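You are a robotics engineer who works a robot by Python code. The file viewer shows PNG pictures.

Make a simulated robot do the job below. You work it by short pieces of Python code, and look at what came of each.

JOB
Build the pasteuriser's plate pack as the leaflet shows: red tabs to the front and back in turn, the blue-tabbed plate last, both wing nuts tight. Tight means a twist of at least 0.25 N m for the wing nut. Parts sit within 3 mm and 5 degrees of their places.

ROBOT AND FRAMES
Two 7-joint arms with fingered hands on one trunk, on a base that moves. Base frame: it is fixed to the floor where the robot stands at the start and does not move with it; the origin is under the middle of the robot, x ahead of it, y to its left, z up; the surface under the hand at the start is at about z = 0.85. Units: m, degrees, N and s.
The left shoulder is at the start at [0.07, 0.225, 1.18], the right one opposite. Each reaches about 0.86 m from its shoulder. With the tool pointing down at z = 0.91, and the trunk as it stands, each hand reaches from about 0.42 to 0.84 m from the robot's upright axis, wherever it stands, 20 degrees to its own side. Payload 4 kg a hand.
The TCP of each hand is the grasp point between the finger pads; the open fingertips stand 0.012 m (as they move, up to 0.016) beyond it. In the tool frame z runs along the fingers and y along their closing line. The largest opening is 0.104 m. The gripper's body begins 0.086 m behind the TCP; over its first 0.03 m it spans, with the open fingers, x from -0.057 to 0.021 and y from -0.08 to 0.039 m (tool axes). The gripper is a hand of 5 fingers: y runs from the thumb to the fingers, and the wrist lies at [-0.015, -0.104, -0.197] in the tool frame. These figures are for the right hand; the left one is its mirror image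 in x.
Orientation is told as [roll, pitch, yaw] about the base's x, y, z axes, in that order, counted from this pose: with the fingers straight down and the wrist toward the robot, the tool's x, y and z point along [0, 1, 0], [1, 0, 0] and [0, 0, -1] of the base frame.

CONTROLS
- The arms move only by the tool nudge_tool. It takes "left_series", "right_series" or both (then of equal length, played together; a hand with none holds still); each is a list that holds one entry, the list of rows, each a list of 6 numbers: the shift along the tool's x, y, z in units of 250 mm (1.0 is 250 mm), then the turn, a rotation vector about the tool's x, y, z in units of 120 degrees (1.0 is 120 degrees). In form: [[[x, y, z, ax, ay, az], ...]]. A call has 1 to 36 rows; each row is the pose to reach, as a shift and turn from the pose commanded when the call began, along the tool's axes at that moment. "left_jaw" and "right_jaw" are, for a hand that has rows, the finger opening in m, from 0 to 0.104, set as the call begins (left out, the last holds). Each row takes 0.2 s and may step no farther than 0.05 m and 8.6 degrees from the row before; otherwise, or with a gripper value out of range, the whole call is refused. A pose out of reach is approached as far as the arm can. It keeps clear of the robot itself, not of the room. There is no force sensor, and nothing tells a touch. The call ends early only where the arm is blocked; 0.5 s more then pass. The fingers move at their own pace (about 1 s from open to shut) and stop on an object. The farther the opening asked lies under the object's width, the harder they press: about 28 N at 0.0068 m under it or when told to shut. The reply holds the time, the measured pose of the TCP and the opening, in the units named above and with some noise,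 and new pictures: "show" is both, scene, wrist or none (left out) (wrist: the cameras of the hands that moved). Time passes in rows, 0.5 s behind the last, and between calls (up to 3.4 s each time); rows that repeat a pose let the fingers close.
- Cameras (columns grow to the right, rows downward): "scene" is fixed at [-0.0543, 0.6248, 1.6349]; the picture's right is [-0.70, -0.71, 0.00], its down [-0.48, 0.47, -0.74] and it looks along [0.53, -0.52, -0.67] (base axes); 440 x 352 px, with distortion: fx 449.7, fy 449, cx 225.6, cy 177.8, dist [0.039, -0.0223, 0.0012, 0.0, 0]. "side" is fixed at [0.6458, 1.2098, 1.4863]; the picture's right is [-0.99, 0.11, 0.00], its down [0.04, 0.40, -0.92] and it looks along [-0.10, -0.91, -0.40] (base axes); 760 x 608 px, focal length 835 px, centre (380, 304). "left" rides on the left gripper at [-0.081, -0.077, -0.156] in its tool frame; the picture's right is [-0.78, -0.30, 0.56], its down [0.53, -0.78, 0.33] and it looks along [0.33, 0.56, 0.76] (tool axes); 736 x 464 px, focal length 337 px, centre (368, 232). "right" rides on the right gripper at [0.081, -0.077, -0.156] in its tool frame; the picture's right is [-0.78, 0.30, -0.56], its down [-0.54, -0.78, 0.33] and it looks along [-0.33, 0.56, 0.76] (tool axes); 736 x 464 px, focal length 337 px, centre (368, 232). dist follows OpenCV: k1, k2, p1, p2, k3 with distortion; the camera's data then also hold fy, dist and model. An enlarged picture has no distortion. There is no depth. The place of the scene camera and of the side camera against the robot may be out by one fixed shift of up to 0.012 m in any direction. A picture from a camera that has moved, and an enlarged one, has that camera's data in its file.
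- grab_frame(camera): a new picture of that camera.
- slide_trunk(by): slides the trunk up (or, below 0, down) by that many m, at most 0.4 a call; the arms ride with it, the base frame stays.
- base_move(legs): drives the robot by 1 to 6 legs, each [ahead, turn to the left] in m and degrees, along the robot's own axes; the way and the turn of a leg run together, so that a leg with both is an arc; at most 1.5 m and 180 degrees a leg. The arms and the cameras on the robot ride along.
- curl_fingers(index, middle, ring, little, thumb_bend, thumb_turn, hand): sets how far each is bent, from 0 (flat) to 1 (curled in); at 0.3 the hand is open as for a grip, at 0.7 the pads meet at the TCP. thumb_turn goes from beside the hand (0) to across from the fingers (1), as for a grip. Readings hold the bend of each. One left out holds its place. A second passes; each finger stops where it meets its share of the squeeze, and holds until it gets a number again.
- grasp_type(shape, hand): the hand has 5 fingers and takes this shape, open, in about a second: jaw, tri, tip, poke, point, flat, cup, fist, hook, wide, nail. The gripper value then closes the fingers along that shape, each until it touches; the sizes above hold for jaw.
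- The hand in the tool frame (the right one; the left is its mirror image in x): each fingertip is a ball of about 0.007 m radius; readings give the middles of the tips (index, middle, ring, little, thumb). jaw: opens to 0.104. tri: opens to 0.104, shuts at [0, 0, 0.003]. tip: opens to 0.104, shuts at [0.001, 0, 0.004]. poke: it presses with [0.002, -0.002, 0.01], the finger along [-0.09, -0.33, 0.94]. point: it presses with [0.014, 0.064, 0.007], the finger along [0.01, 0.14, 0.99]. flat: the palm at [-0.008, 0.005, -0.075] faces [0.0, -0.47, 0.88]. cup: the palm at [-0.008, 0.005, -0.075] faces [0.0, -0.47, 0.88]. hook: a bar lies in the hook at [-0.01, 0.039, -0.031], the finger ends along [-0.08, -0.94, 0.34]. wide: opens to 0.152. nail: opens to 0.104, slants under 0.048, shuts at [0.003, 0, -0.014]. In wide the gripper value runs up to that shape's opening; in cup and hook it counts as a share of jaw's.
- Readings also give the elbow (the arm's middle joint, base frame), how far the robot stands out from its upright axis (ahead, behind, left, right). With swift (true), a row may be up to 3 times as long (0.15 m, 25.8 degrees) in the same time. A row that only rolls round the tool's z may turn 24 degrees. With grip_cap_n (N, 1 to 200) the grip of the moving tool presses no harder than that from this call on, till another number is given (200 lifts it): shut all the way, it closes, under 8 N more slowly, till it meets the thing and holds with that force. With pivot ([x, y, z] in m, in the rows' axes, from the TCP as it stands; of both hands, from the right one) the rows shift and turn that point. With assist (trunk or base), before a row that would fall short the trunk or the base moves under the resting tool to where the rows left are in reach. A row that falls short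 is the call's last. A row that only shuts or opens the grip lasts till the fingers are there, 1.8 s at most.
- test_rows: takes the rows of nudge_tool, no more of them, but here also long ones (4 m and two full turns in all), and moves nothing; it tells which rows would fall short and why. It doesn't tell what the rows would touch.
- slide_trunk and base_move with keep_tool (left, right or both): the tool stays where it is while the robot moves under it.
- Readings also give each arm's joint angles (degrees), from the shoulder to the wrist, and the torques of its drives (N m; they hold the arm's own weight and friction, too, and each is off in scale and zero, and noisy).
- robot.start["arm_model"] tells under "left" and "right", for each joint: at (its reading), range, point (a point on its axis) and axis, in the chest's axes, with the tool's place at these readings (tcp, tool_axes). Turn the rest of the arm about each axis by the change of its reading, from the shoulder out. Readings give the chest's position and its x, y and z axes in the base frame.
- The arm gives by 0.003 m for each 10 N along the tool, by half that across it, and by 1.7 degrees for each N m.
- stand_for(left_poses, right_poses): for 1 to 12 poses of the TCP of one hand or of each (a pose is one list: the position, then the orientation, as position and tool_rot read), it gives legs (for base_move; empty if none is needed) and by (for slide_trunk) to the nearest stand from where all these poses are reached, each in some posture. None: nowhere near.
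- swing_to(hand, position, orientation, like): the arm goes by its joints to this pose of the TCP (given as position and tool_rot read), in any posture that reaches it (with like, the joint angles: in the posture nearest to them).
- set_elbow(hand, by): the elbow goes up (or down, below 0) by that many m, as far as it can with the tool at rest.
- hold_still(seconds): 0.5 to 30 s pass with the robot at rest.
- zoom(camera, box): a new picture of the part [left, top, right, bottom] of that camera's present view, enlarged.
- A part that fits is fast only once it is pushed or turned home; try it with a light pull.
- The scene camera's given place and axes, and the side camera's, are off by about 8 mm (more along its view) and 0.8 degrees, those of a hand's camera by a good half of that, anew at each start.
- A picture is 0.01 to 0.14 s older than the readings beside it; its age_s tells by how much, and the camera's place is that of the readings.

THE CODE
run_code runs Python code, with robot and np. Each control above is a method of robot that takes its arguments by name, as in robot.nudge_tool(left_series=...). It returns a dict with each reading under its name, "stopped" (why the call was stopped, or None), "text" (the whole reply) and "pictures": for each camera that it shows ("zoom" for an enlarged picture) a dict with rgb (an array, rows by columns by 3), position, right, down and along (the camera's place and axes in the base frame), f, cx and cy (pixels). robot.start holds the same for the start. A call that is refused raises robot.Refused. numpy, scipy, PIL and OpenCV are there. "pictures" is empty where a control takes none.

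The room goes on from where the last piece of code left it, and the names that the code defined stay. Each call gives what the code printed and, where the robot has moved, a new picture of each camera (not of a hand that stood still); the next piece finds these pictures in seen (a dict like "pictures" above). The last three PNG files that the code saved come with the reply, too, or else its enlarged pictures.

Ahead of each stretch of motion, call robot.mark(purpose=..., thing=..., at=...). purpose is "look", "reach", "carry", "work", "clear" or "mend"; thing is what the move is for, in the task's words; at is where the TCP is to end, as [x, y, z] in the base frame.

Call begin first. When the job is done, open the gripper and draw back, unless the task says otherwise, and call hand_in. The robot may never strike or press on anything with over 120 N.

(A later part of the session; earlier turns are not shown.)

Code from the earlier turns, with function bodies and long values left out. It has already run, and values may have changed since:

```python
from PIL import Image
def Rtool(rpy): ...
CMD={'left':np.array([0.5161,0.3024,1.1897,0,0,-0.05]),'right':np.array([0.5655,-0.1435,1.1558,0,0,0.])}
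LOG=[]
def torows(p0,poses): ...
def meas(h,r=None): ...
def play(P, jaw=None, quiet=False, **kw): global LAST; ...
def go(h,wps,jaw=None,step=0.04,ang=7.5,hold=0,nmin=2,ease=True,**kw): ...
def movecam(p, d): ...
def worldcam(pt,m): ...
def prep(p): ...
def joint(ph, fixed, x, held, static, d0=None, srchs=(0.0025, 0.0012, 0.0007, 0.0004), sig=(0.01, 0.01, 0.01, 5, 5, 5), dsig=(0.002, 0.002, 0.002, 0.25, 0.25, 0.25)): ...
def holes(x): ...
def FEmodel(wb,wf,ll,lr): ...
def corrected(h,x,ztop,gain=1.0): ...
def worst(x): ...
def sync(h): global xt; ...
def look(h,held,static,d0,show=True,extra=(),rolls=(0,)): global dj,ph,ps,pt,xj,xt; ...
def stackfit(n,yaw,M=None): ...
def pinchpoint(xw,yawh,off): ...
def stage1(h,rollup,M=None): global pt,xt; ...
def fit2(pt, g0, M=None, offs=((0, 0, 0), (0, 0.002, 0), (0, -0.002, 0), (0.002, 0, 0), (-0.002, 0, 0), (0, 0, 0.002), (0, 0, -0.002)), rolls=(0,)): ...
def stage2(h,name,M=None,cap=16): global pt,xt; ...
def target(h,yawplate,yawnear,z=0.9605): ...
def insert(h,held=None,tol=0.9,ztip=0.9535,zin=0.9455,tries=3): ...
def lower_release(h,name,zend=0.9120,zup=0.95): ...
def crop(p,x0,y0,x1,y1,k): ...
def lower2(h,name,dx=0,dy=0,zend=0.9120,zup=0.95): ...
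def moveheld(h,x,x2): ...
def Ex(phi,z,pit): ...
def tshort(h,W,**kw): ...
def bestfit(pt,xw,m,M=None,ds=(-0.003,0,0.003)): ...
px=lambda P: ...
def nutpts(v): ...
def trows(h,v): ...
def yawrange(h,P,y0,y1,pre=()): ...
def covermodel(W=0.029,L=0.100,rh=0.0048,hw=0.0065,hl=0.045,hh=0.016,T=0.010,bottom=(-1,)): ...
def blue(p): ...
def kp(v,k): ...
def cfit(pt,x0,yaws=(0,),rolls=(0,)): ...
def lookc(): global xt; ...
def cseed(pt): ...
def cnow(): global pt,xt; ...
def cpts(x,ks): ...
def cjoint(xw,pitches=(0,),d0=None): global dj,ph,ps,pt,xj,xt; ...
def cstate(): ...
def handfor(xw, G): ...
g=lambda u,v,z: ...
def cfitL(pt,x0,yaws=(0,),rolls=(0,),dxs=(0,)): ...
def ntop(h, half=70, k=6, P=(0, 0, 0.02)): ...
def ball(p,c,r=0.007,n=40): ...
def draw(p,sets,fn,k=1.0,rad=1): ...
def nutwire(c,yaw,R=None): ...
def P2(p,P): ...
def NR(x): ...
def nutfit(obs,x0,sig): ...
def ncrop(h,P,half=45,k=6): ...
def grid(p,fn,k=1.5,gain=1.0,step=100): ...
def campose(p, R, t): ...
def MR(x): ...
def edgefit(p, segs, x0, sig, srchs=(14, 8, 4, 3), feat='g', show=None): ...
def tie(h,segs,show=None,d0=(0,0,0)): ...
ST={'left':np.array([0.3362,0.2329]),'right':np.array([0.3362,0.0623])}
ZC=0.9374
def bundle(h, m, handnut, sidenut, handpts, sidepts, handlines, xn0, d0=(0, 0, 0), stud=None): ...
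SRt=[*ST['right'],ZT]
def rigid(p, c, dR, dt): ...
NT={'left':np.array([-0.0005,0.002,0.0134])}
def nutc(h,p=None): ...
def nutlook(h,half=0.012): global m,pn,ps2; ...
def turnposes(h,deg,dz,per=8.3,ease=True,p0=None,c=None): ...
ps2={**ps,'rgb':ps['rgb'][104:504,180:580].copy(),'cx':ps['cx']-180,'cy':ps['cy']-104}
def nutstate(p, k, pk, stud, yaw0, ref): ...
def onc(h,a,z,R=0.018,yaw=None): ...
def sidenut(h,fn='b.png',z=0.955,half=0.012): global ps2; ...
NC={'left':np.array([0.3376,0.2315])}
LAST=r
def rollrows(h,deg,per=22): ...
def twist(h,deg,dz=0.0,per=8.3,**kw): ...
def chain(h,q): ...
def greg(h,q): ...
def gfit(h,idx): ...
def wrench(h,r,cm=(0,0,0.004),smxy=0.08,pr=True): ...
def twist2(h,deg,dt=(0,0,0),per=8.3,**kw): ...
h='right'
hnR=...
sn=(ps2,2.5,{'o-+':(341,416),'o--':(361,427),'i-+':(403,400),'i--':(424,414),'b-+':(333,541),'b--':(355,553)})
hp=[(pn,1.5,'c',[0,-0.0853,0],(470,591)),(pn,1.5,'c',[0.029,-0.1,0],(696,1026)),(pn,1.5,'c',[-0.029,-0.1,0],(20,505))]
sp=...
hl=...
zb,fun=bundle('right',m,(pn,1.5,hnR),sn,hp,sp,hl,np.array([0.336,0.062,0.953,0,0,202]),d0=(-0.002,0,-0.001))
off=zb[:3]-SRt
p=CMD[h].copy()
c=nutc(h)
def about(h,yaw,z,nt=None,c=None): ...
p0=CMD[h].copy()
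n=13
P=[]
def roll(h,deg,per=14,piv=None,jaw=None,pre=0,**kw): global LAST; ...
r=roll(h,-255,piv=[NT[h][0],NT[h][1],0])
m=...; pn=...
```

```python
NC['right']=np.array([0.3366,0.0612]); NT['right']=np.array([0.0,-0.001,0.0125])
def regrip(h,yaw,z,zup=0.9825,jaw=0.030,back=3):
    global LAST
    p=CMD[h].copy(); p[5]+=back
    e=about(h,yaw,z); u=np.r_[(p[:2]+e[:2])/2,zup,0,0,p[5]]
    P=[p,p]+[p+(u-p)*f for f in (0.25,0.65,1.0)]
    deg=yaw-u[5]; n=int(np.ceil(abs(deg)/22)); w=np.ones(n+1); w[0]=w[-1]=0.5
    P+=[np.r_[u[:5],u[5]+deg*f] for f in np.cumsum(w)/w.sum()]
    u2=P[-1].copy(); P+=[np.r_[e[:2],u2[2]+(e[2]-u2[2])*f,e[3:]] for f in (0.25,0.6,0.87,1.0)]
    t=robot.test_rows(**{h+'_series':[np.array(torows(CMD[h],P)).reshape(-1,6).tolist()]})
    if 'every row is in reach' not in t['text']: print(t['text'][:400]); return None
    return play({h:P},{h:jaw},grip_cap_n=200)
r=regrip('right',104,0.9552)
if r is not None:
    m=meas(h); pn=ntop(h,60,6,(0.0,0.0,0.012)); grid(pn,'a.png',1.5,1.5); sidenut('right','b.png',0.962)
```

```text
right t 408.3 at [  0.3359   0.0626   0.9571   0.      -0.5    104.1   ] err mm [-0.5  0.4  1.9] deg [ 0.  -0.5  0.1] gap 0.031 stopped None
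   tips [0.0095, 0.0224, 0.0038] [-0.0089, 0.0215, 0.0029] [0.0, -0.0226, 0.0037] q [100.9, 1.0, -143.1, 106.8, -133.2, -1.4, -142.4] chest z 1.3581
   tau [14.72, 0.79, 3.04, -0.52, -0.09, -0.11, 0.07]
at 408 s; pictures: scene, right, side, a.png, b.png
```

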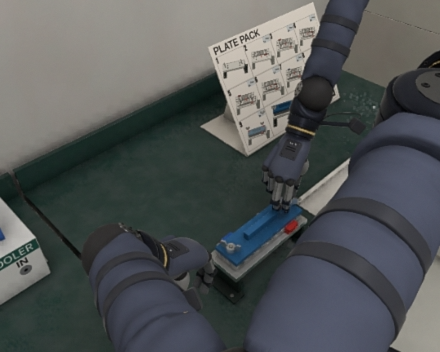

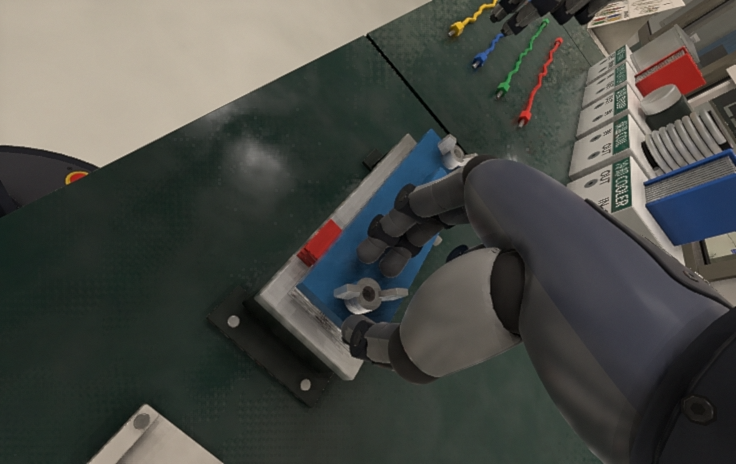

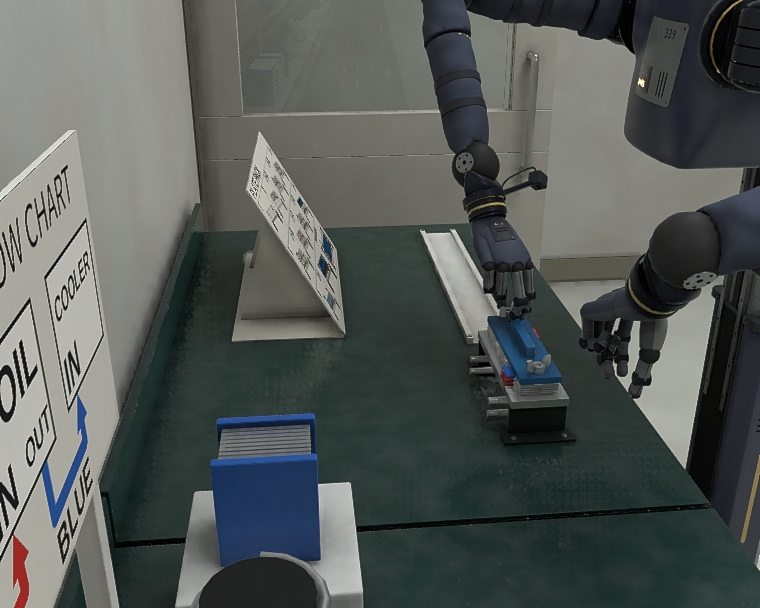

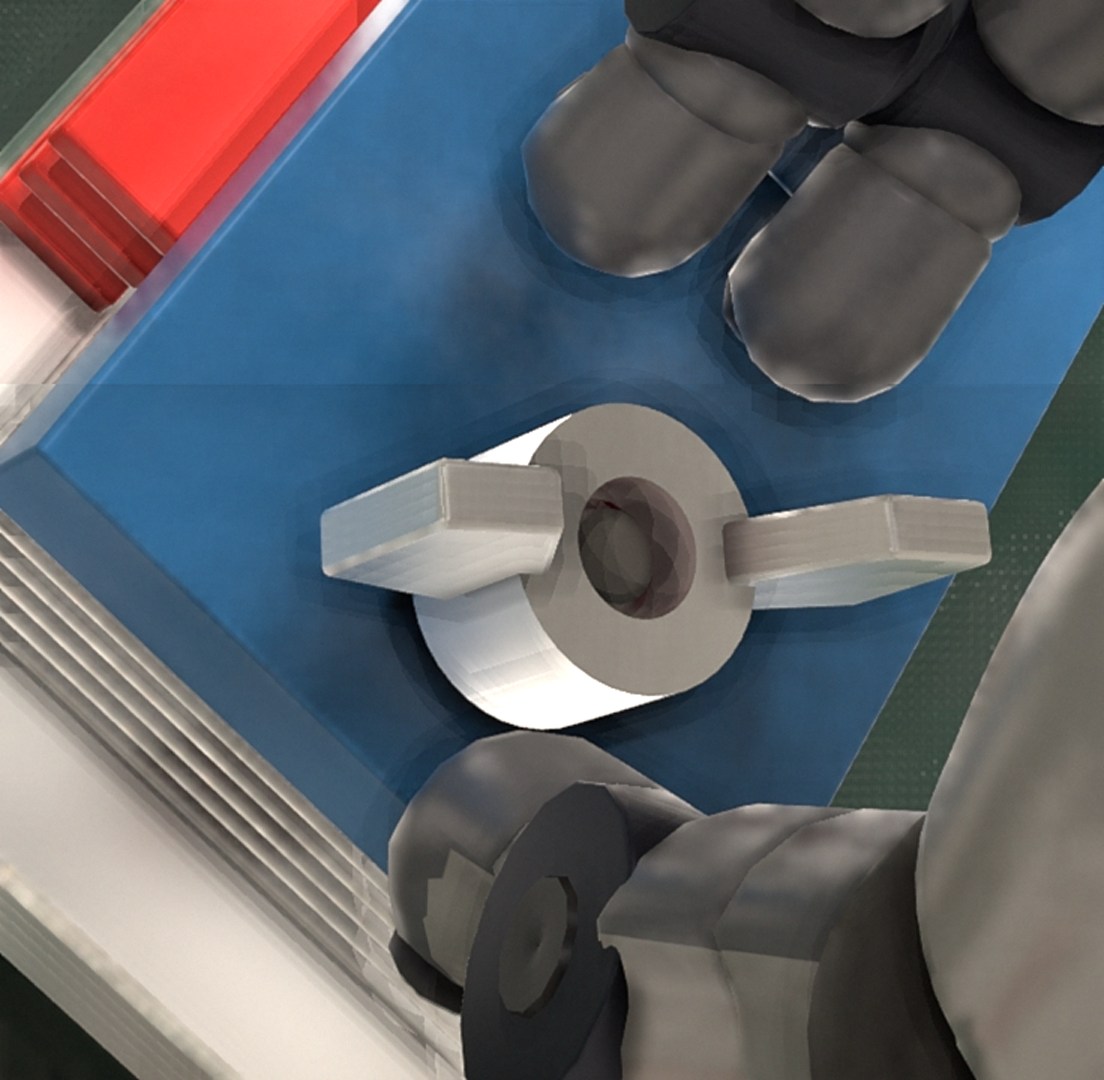

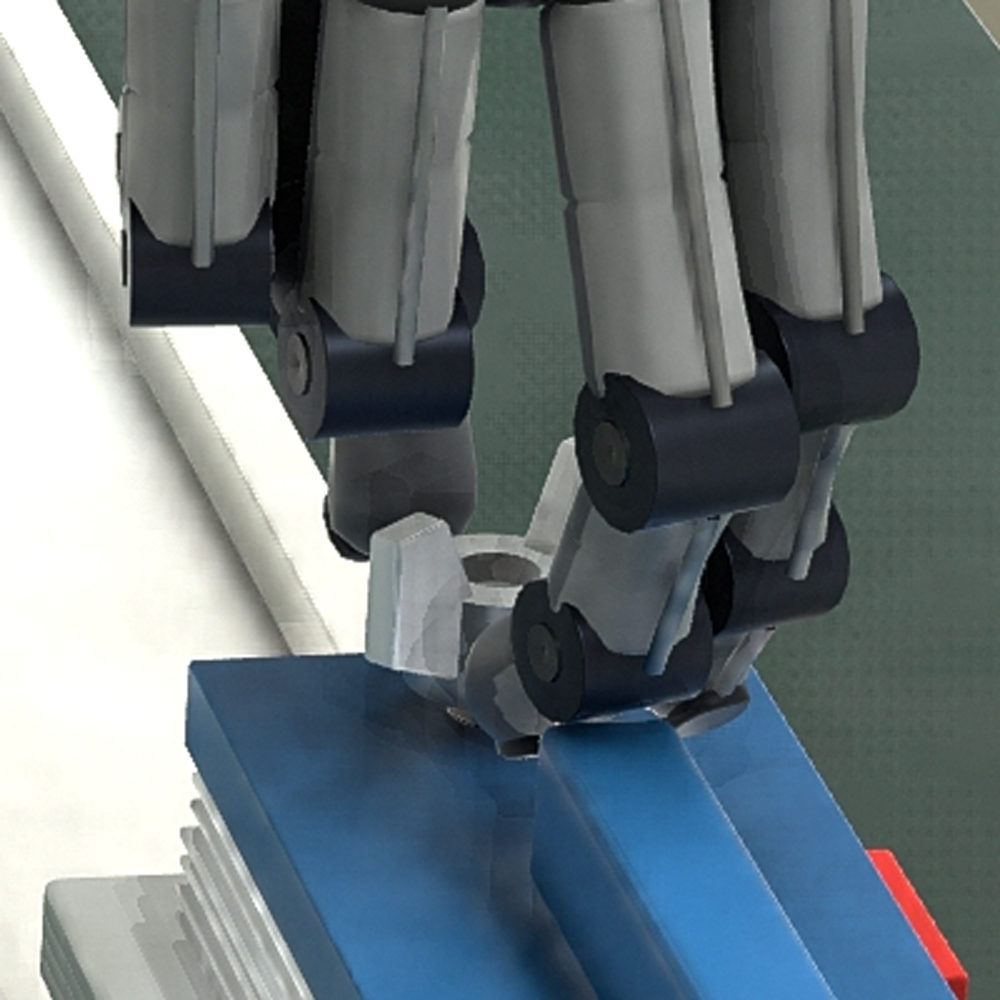

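```python
p=CMD[h].copy(); p[2]-=0.0004
r=play({h:[p,p]},{h:0.0},grip_cap_n=12,quiet=True); wrench(h,r)
r=roll(h,-360,piv=[NT[h][0],NT[h][1],0])
if r is not None:
    w=wrench(h,r); m=meas(h); pn=ntop(h,60,6,(0.0,0.0,0.012)); grid(pn,'a.png',1.5,1.5); sidenut('right','b.png',0.962)
```

```text
t 410.0 yaw 103.9 F [ 1.1 -0.4  1.1] Mxy [0.01 0.  ] cw twist -0.021 +- 0.058 chi 1.5
t 415.9 yaw -256.0 lag 0.2 err [-0.2 -0.3  0.2] gap 0.01 q [45.2, 22.7, -76.9, 106.7, -112.6, 62.2, 149.4] None
t 415.9 yaw 104.2 F [3.1 0.3 4.1] Mxy [ 0.04 -0.07] cw twist 0.12 +- 0.061 chi 4.6
at 416 s; pictures: scene, right, side, a.png, b.png
```

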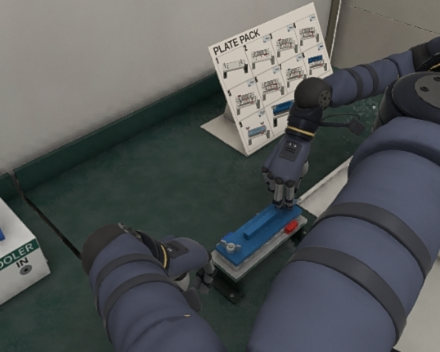

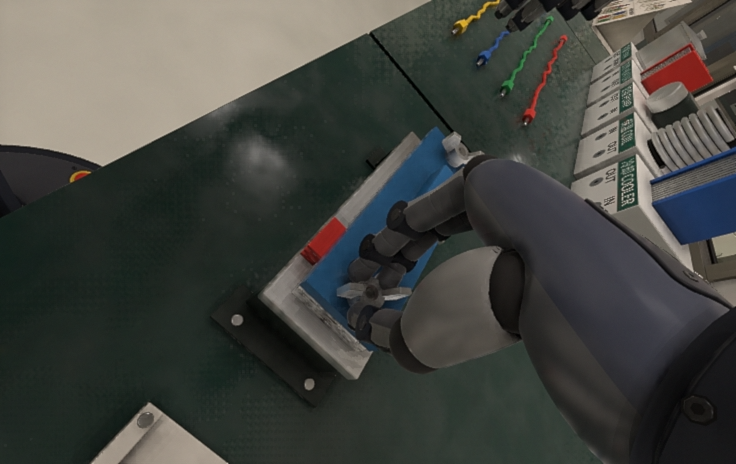

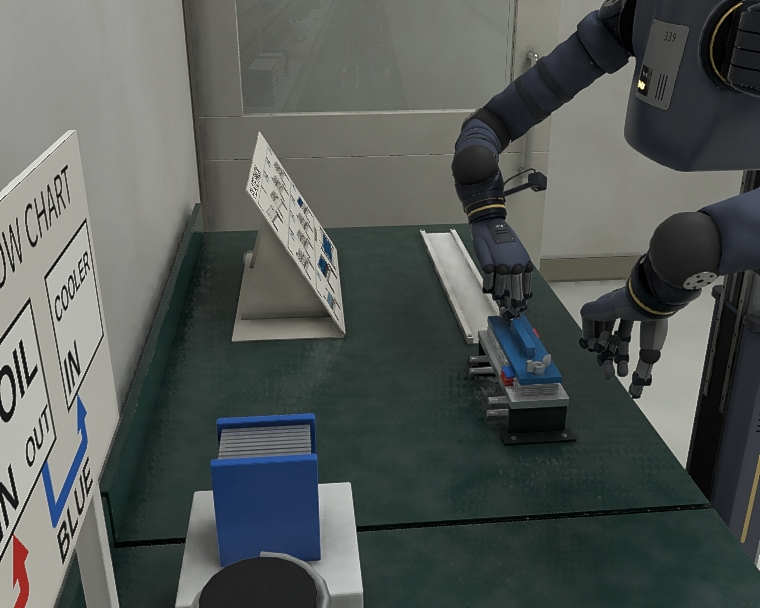

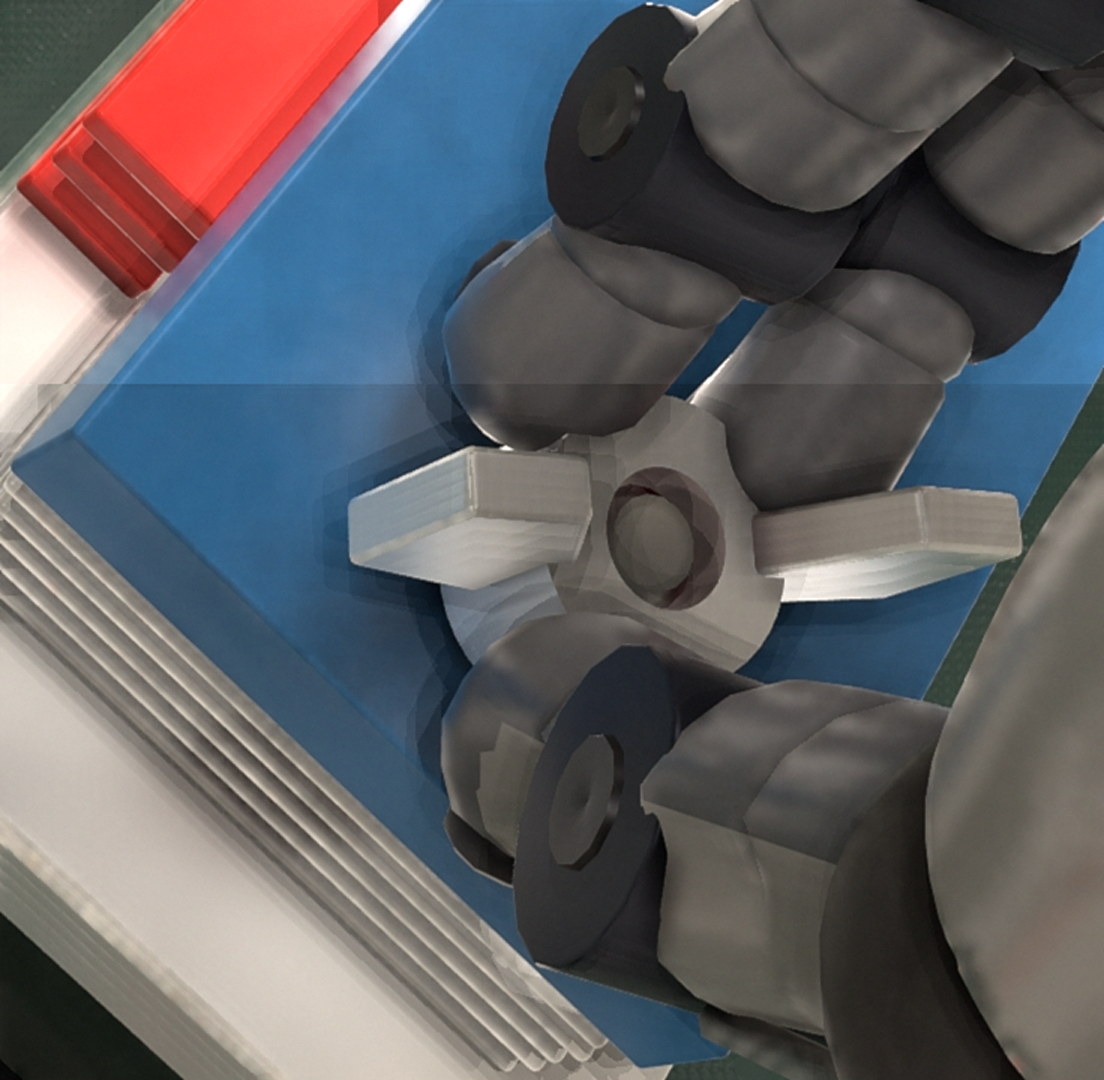

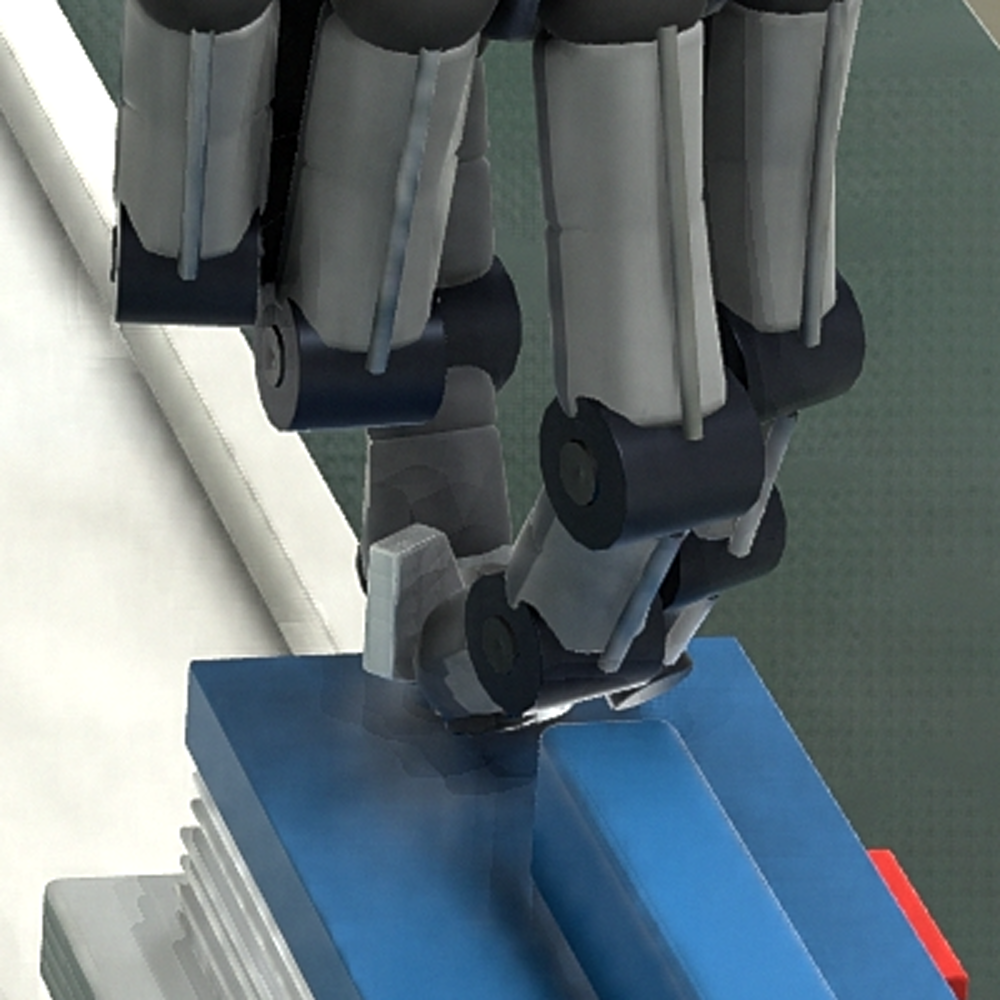

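```python
def cycle(h,yaw,z,deg,cap=12,off=0.002):
    nt=NT[h].copy(); NT[h]=nt+[0,off,0]
    try: r=regrip(h,yaw,z,jaw=0.023,back=2)
    finally: NT[h]=nt
    if r is None: return None
    w=wrench(h,r)
    if np.linalg.norm(w[:3])>7: print('touch'); return None
    p=about(h,yaw,z); a=(CMD[h]+p)/2
    r=play({h:[a,p]},{h:0.0},grip_cap_n=cap,quiet=True)
    r=roll(h,deg,piv=[NT[h][0],NT[h][1],0])
    if r is not None: wrench(h,r)
    return r
NT['right']=np.array([0.0,-0.0015,0.0125])
r=cycle('right',104,0.9535,-360)
m=meas(h); pn=ntop(h,60,6,(0.0,0.0,0.012)); grid(pn,'a.png',1.5,1.5); sidenut('right','b.png',0.962)
```

```text
right t 421.8 at [  0.3368   0.06     0.9545   0.      -0.3    104.1   ] err mm [ 0.1 -0.7  1. ] deg [ 0.  -0.3  0.1] gap 0.0242 stopped None
   tips [0.0093, 0.0184, 0.0041] [-0.0084, 0.0178, 0.0023] [-0.0005, -0.0189, 0.003] q [101.1, 1.0, -143.7, 106.9, -127.9, -1.6, -147.7] chest z 1.3544
   tau [15.15, 1.07, 4.52, 0.21, -0.12, -0.57, -0.01]
t 421.8 yaw 104.1 F [ 0.1  0.2 -1.2] Mxy [-0.03 -0.03] cw twist -0.033 +- 0.059 chi 1.6
t 428.9 yaw -256.0 lag -0.4 err [-1.4 -1.  -0.1] gap 0.0113 q [46.8, 23.2, -79.2, 106.9, -112.4, 60.3, 150.9] None
t 428.9 yaw 103.6 F [1.4 4.8 2.2] Mxy [-0.06 -0.03] cw twist 0.068 +- 0.061 chi 2.8
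at 429 s; pictures: scene, side, a.png, b.png
```

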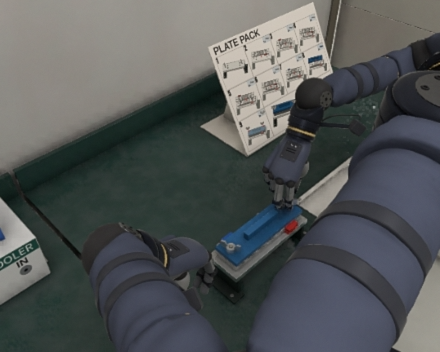

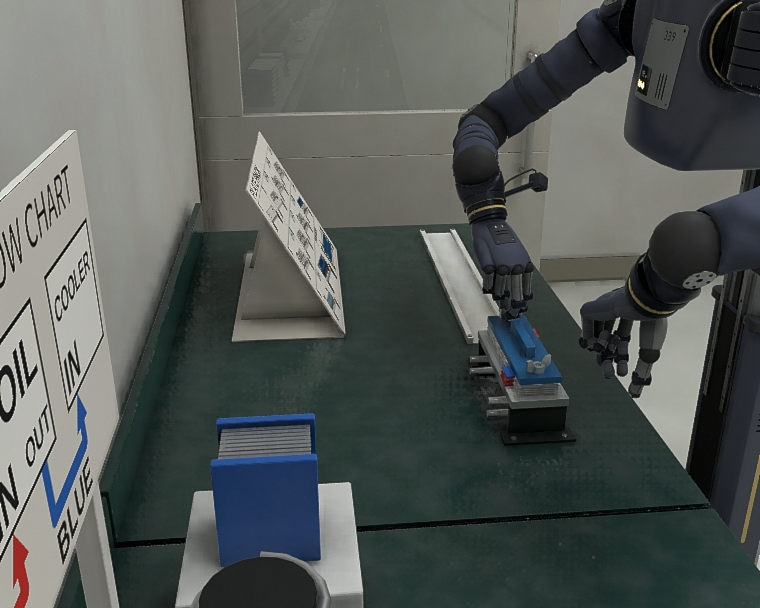

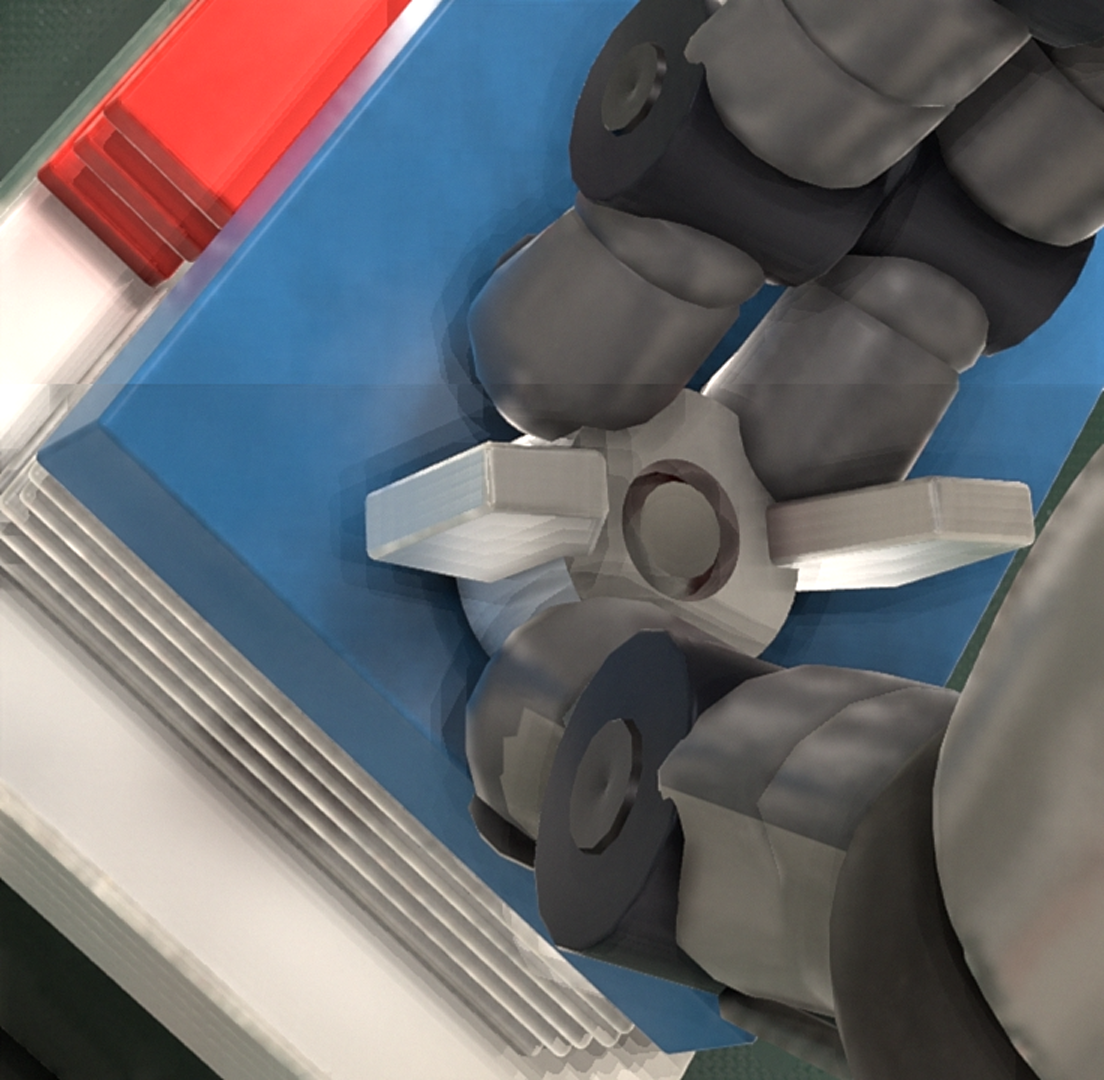

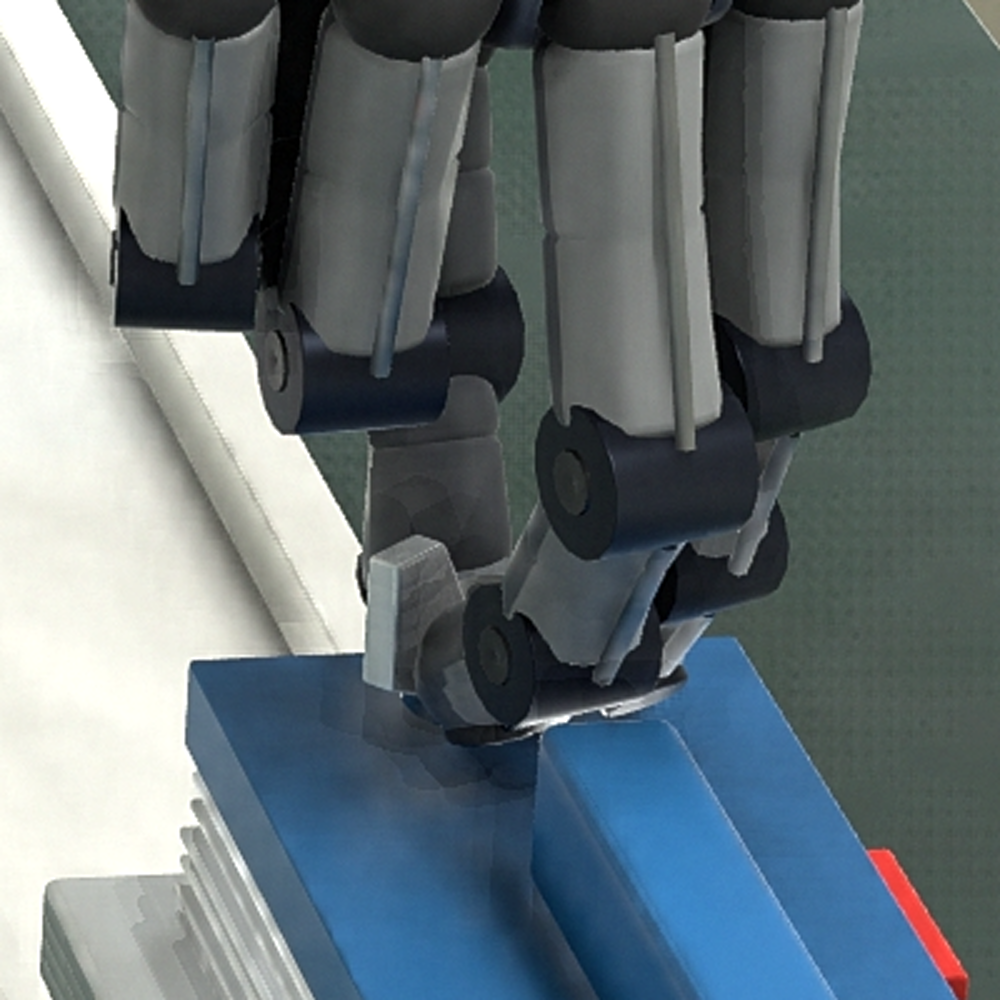

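```python
NT['right']=np.array([0.0,-0.001,0.0125])
r=cycle('right',104,0.9526,-360,cap=14,off=0.0028)
m=meas(h); pn=ntop(h,60,6,(0.0,0.0,0.012)); grid(pn,'a.png',1.5,1.5); sidenut('right','b.png',0.962)
```

```text
right t 434.8 at [  0.3382   0.0597   0.9542  -0.1     -0.1    104.    ] err mm [1.2 0.2 1.6] deg [-0.1 -0.1  0. ] gap 0.0232 stopped None
   tips [0.0079, 0.0183, 0.0038] [-0.0094, 0.0186, 0.0039] [-0.0006, -0.0202, 0.0034] q [100.9, 1.1, -143.4, 107.0, -128.9, -1.0, -147.0] chest z 1.3554
   tau [15.6, 1.32, 4.41, 0.14, -0.08, -0.64, 0.0]
t 434.8 yaw 104.0 F [ 0.2 -0.8  0.4] Mxy [0.   0.01] cw twist -0.038 +- 0.059 chi 0.8
t 441.6 yaw -256.0 lag 0.2 err [-0.1 -0.5  0.5] gap 0.0101 q [46.4, 23.0, -78.7, 106.7, -112.6, 61.0, 150.2] None
t 441.6 yaw 104.2 F [1.  3.7 2.2] Mxy [ 0.02 -0.  ] cw twist 0.013 +- 0.06 chi 3.1
at 442 s; pictures: scene, side, a.png, b.png
```

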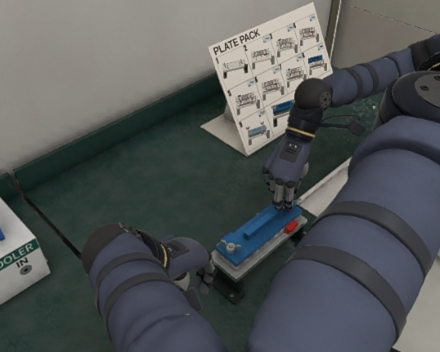

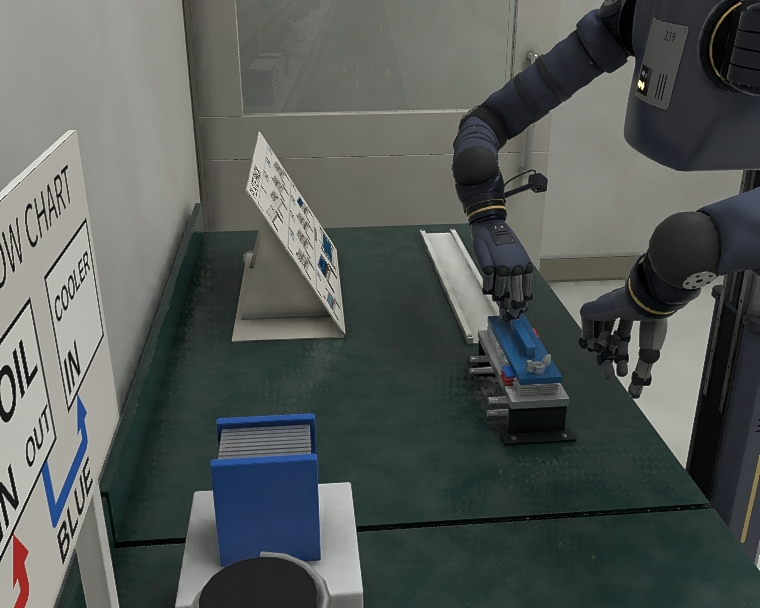

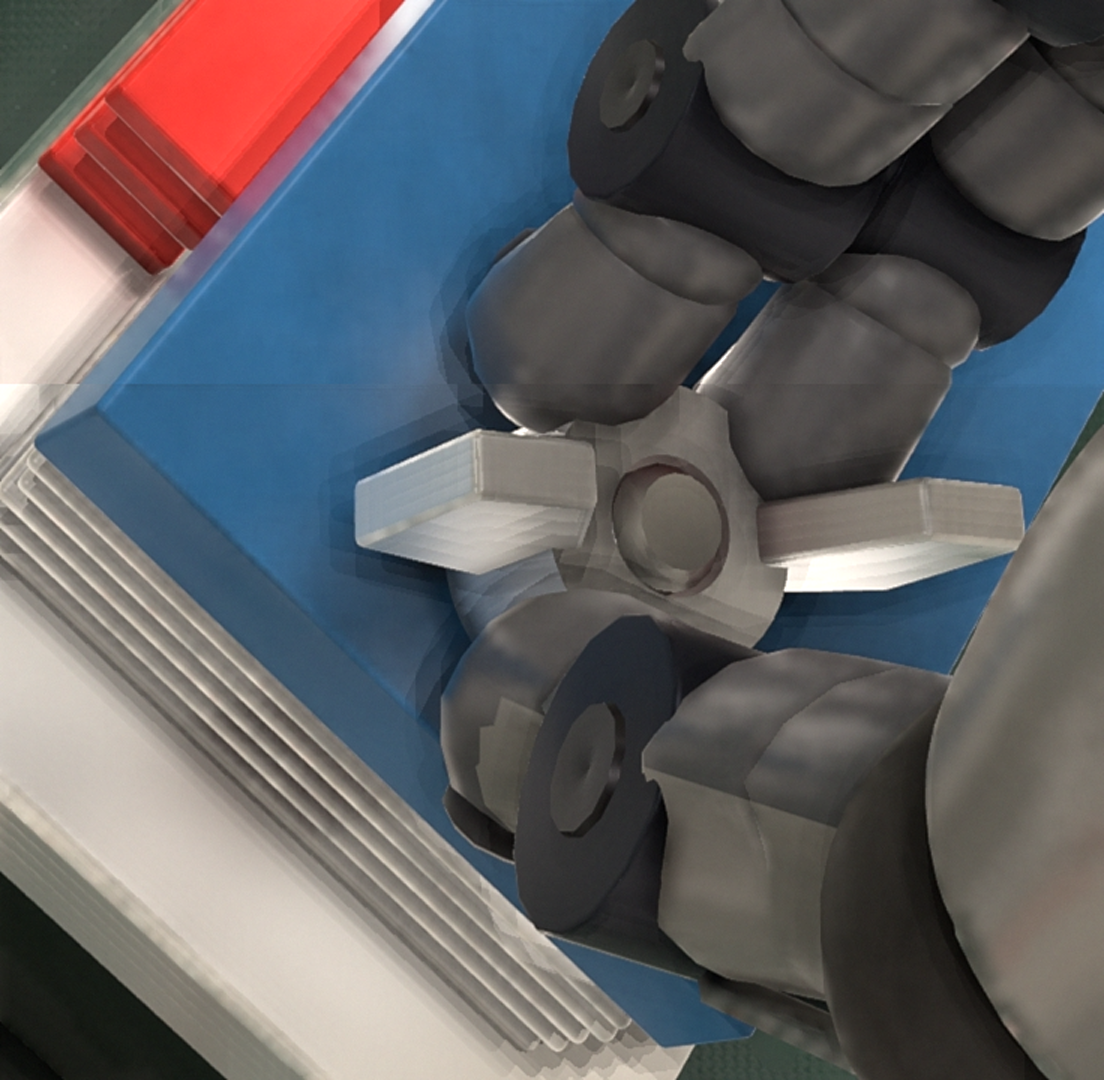

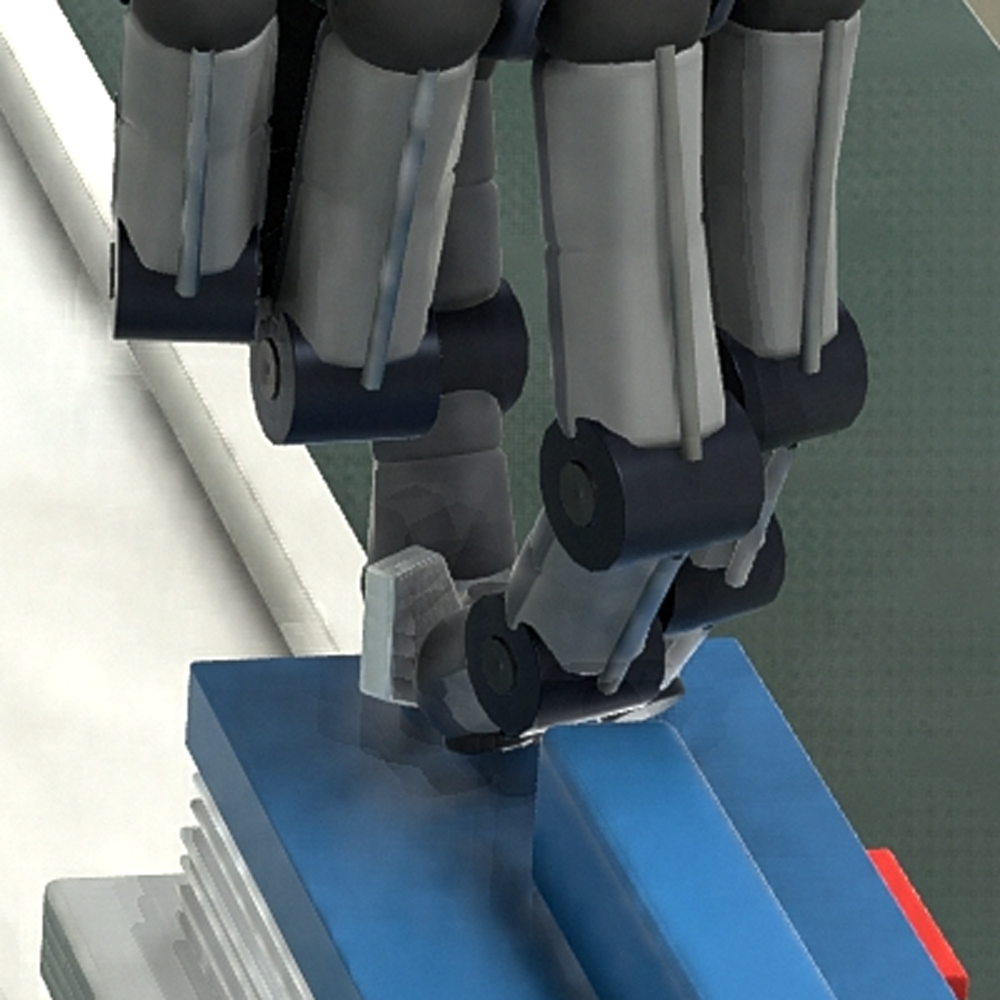

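```python
r=cycle('right',104,0.9522,-120,cap=20,off=0.0028)
ims=[]
def snap():
    p_=ntop(h,45,6,(0,0,0.008)); ims.append(np.clip(p_['rgb'][:540,:540]*1.4,0,255).astype(np.uint8))
if r is not None:
    snap()
    for i in range(2):
        r,w=twist2(h,-33); snap()
        if -w[5]>0.4 or np.linalg.norm(w[:3])>15: break
    Image.fromarray(np.hstack(ims)).save('c.png')
sidenut('right','b.png',0.962)
```

```text
right t 447.5 at [  0.3381   0.059    0.9521   0.1     -0.1    104.    ] err mm [ 1.1 -0.5 -0.1] deg [ 0.1 -0.1  0. ] gap 0.023 stopped None
   tips [0.0088, 0.0178, 0.0036] [-0.0094, 0.018, 0.0032] [0.0007, -0.0203, 0.0027] q [100.3, 1.1, -143.6, 106.5, -128.0, -1.2, -148.0] chest z 1.3569
   tau [15.81, 0.77, 4.44, -0.02, -0.12, -0.76, 0.02]
t 447.5 yaw 104.0 F [ 0.2 -0.2  0.2] Mxy [0.01 0.03] cw twist -0.062 +- 0.059 chi 2.8
t 450.9 yaw -16.0 lag 0.2 err [ 0.2  4.1 -0.4] gap 0.0081 q [61.6, -0.1, -109.1, 110.3, -151.4, 108.5, -50.2] None
t 450.9 yaw -15.8 F [ 0.6 -9.2  5.9] Mxy [-0.05 -0.04] cw twist 0.306 +- 0.058 chi 2.6
lag 0.2 err [ 2.   3.3 -0.3] tips [[8.6, 5.3, 3.3], [-3.6, 12.0, 3.5], [-0.4, -12.1, 1.8]] None
t 452.4 yaw -48.8 F [-2.2 -6.   2.4] Mxy [0.01 0.03] cw twist 0.345 +- 0.057 chi 1.1
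lag 0.5 err [6.  1.6 1.4] tips [[8.0, 1.9, 1.3], [-10.1, 12.6, 3.5], [-3.2, -13.3, 3.5]] None
t 453.8 yaw -81.5 F [-11.   -6.2   2.2] Mxy [0.05 0.06] cw twist 0.508 +- 0.055 chi 3.8
at 454 s; pictures: scene, right, side, c.png, b.png
```

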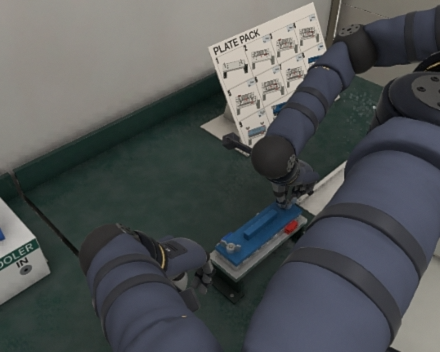

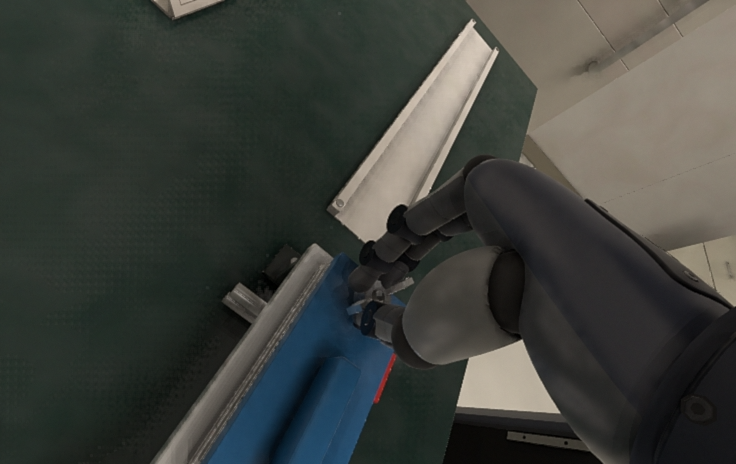

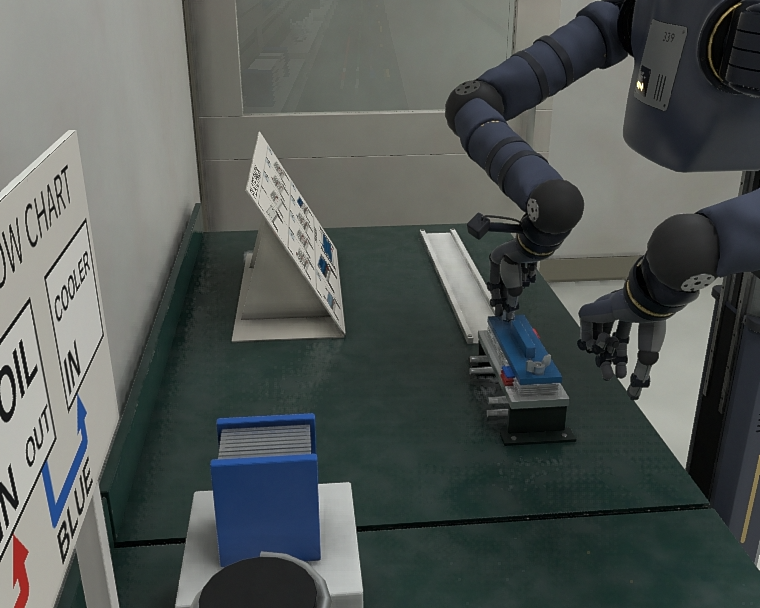

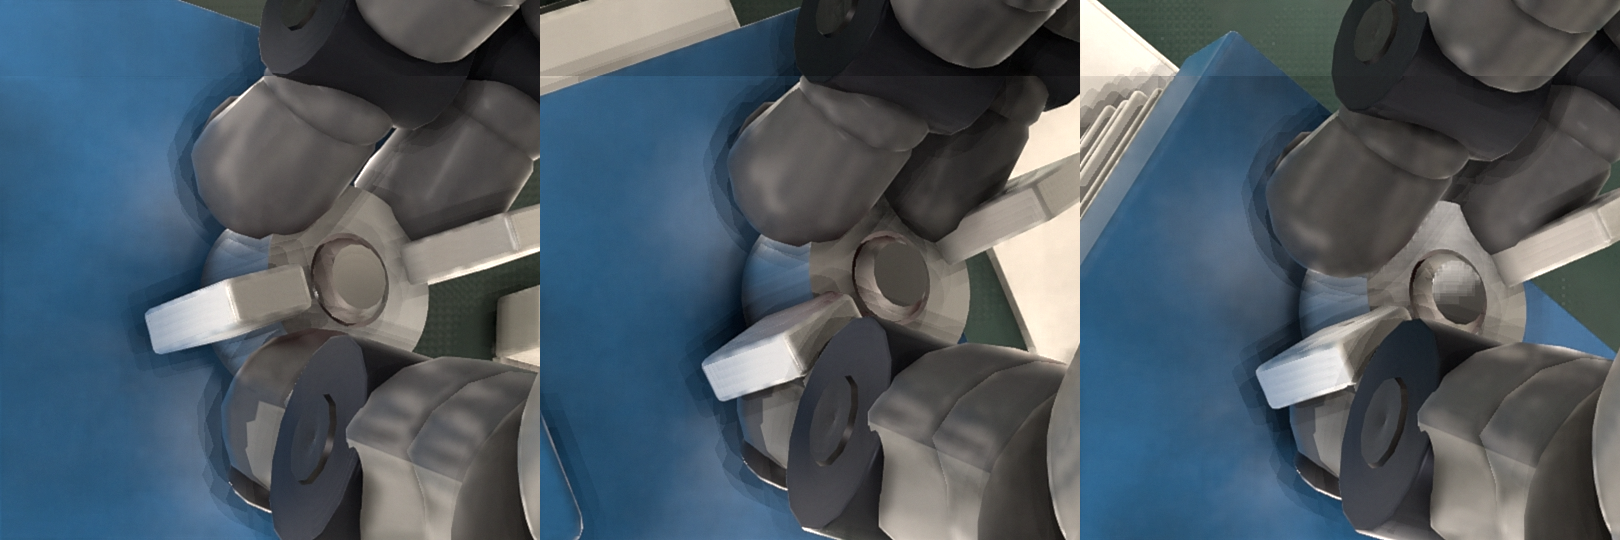

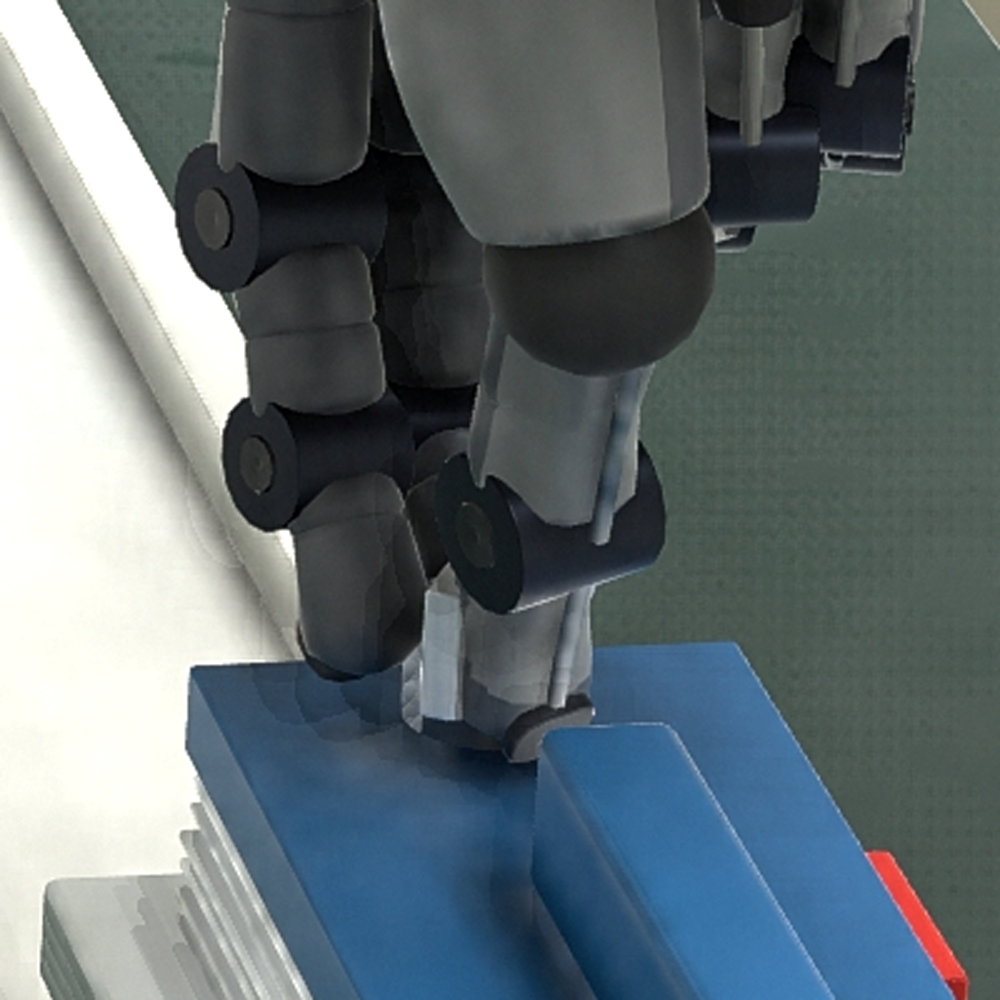

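```python
robot.mark(purpose='clear',thing='right wing nut',at=[0.36,-0.16,1.01])
y0=CMD[h][5]
P=[about(h,y0+a,z) for a,z in ((6,0.9525),(14,0.9527),(22,0.953),(30,0.954),(36,0.958),(38,0.968),(38,0.978),(38,0.986))]
r=play({h:P},{h:0.026},grip_cap_n=200); wrench(h,r)
sidenut('left','a.png'); psL=ps2
sidenut('right','b.png',0.962); psR=ps2
```

```text
right t 455.7 at [  0.3397   0.0608   0.9865   0.3      0.1    -43.9   ] err mm [2.4 0.3 0.5] deg [0.3 0.1 0.1] gap 0.0282 stopped None
   tips [0.009, 0.0197, 0.0036] [-0.0088, 0.0196, 0.0043] [0.0003, -0.0217, 0.0018] q [71.0, -8.5, -108.3, 103.6, -124.7, 115.1, -20.6] chest z 1.3535
   tau [13.31, -2.43, 5.98, 1.78, -0.3, 0.68, 0.01]
t 455.7 yaw -43.9 F [0.2 0.3 0.7] Mxy [-0.01  0.13] cw twist 0.067 +- 0.057 chi 3.4
at 456 s; pictures: scene, right, side, a.png, b.png
```

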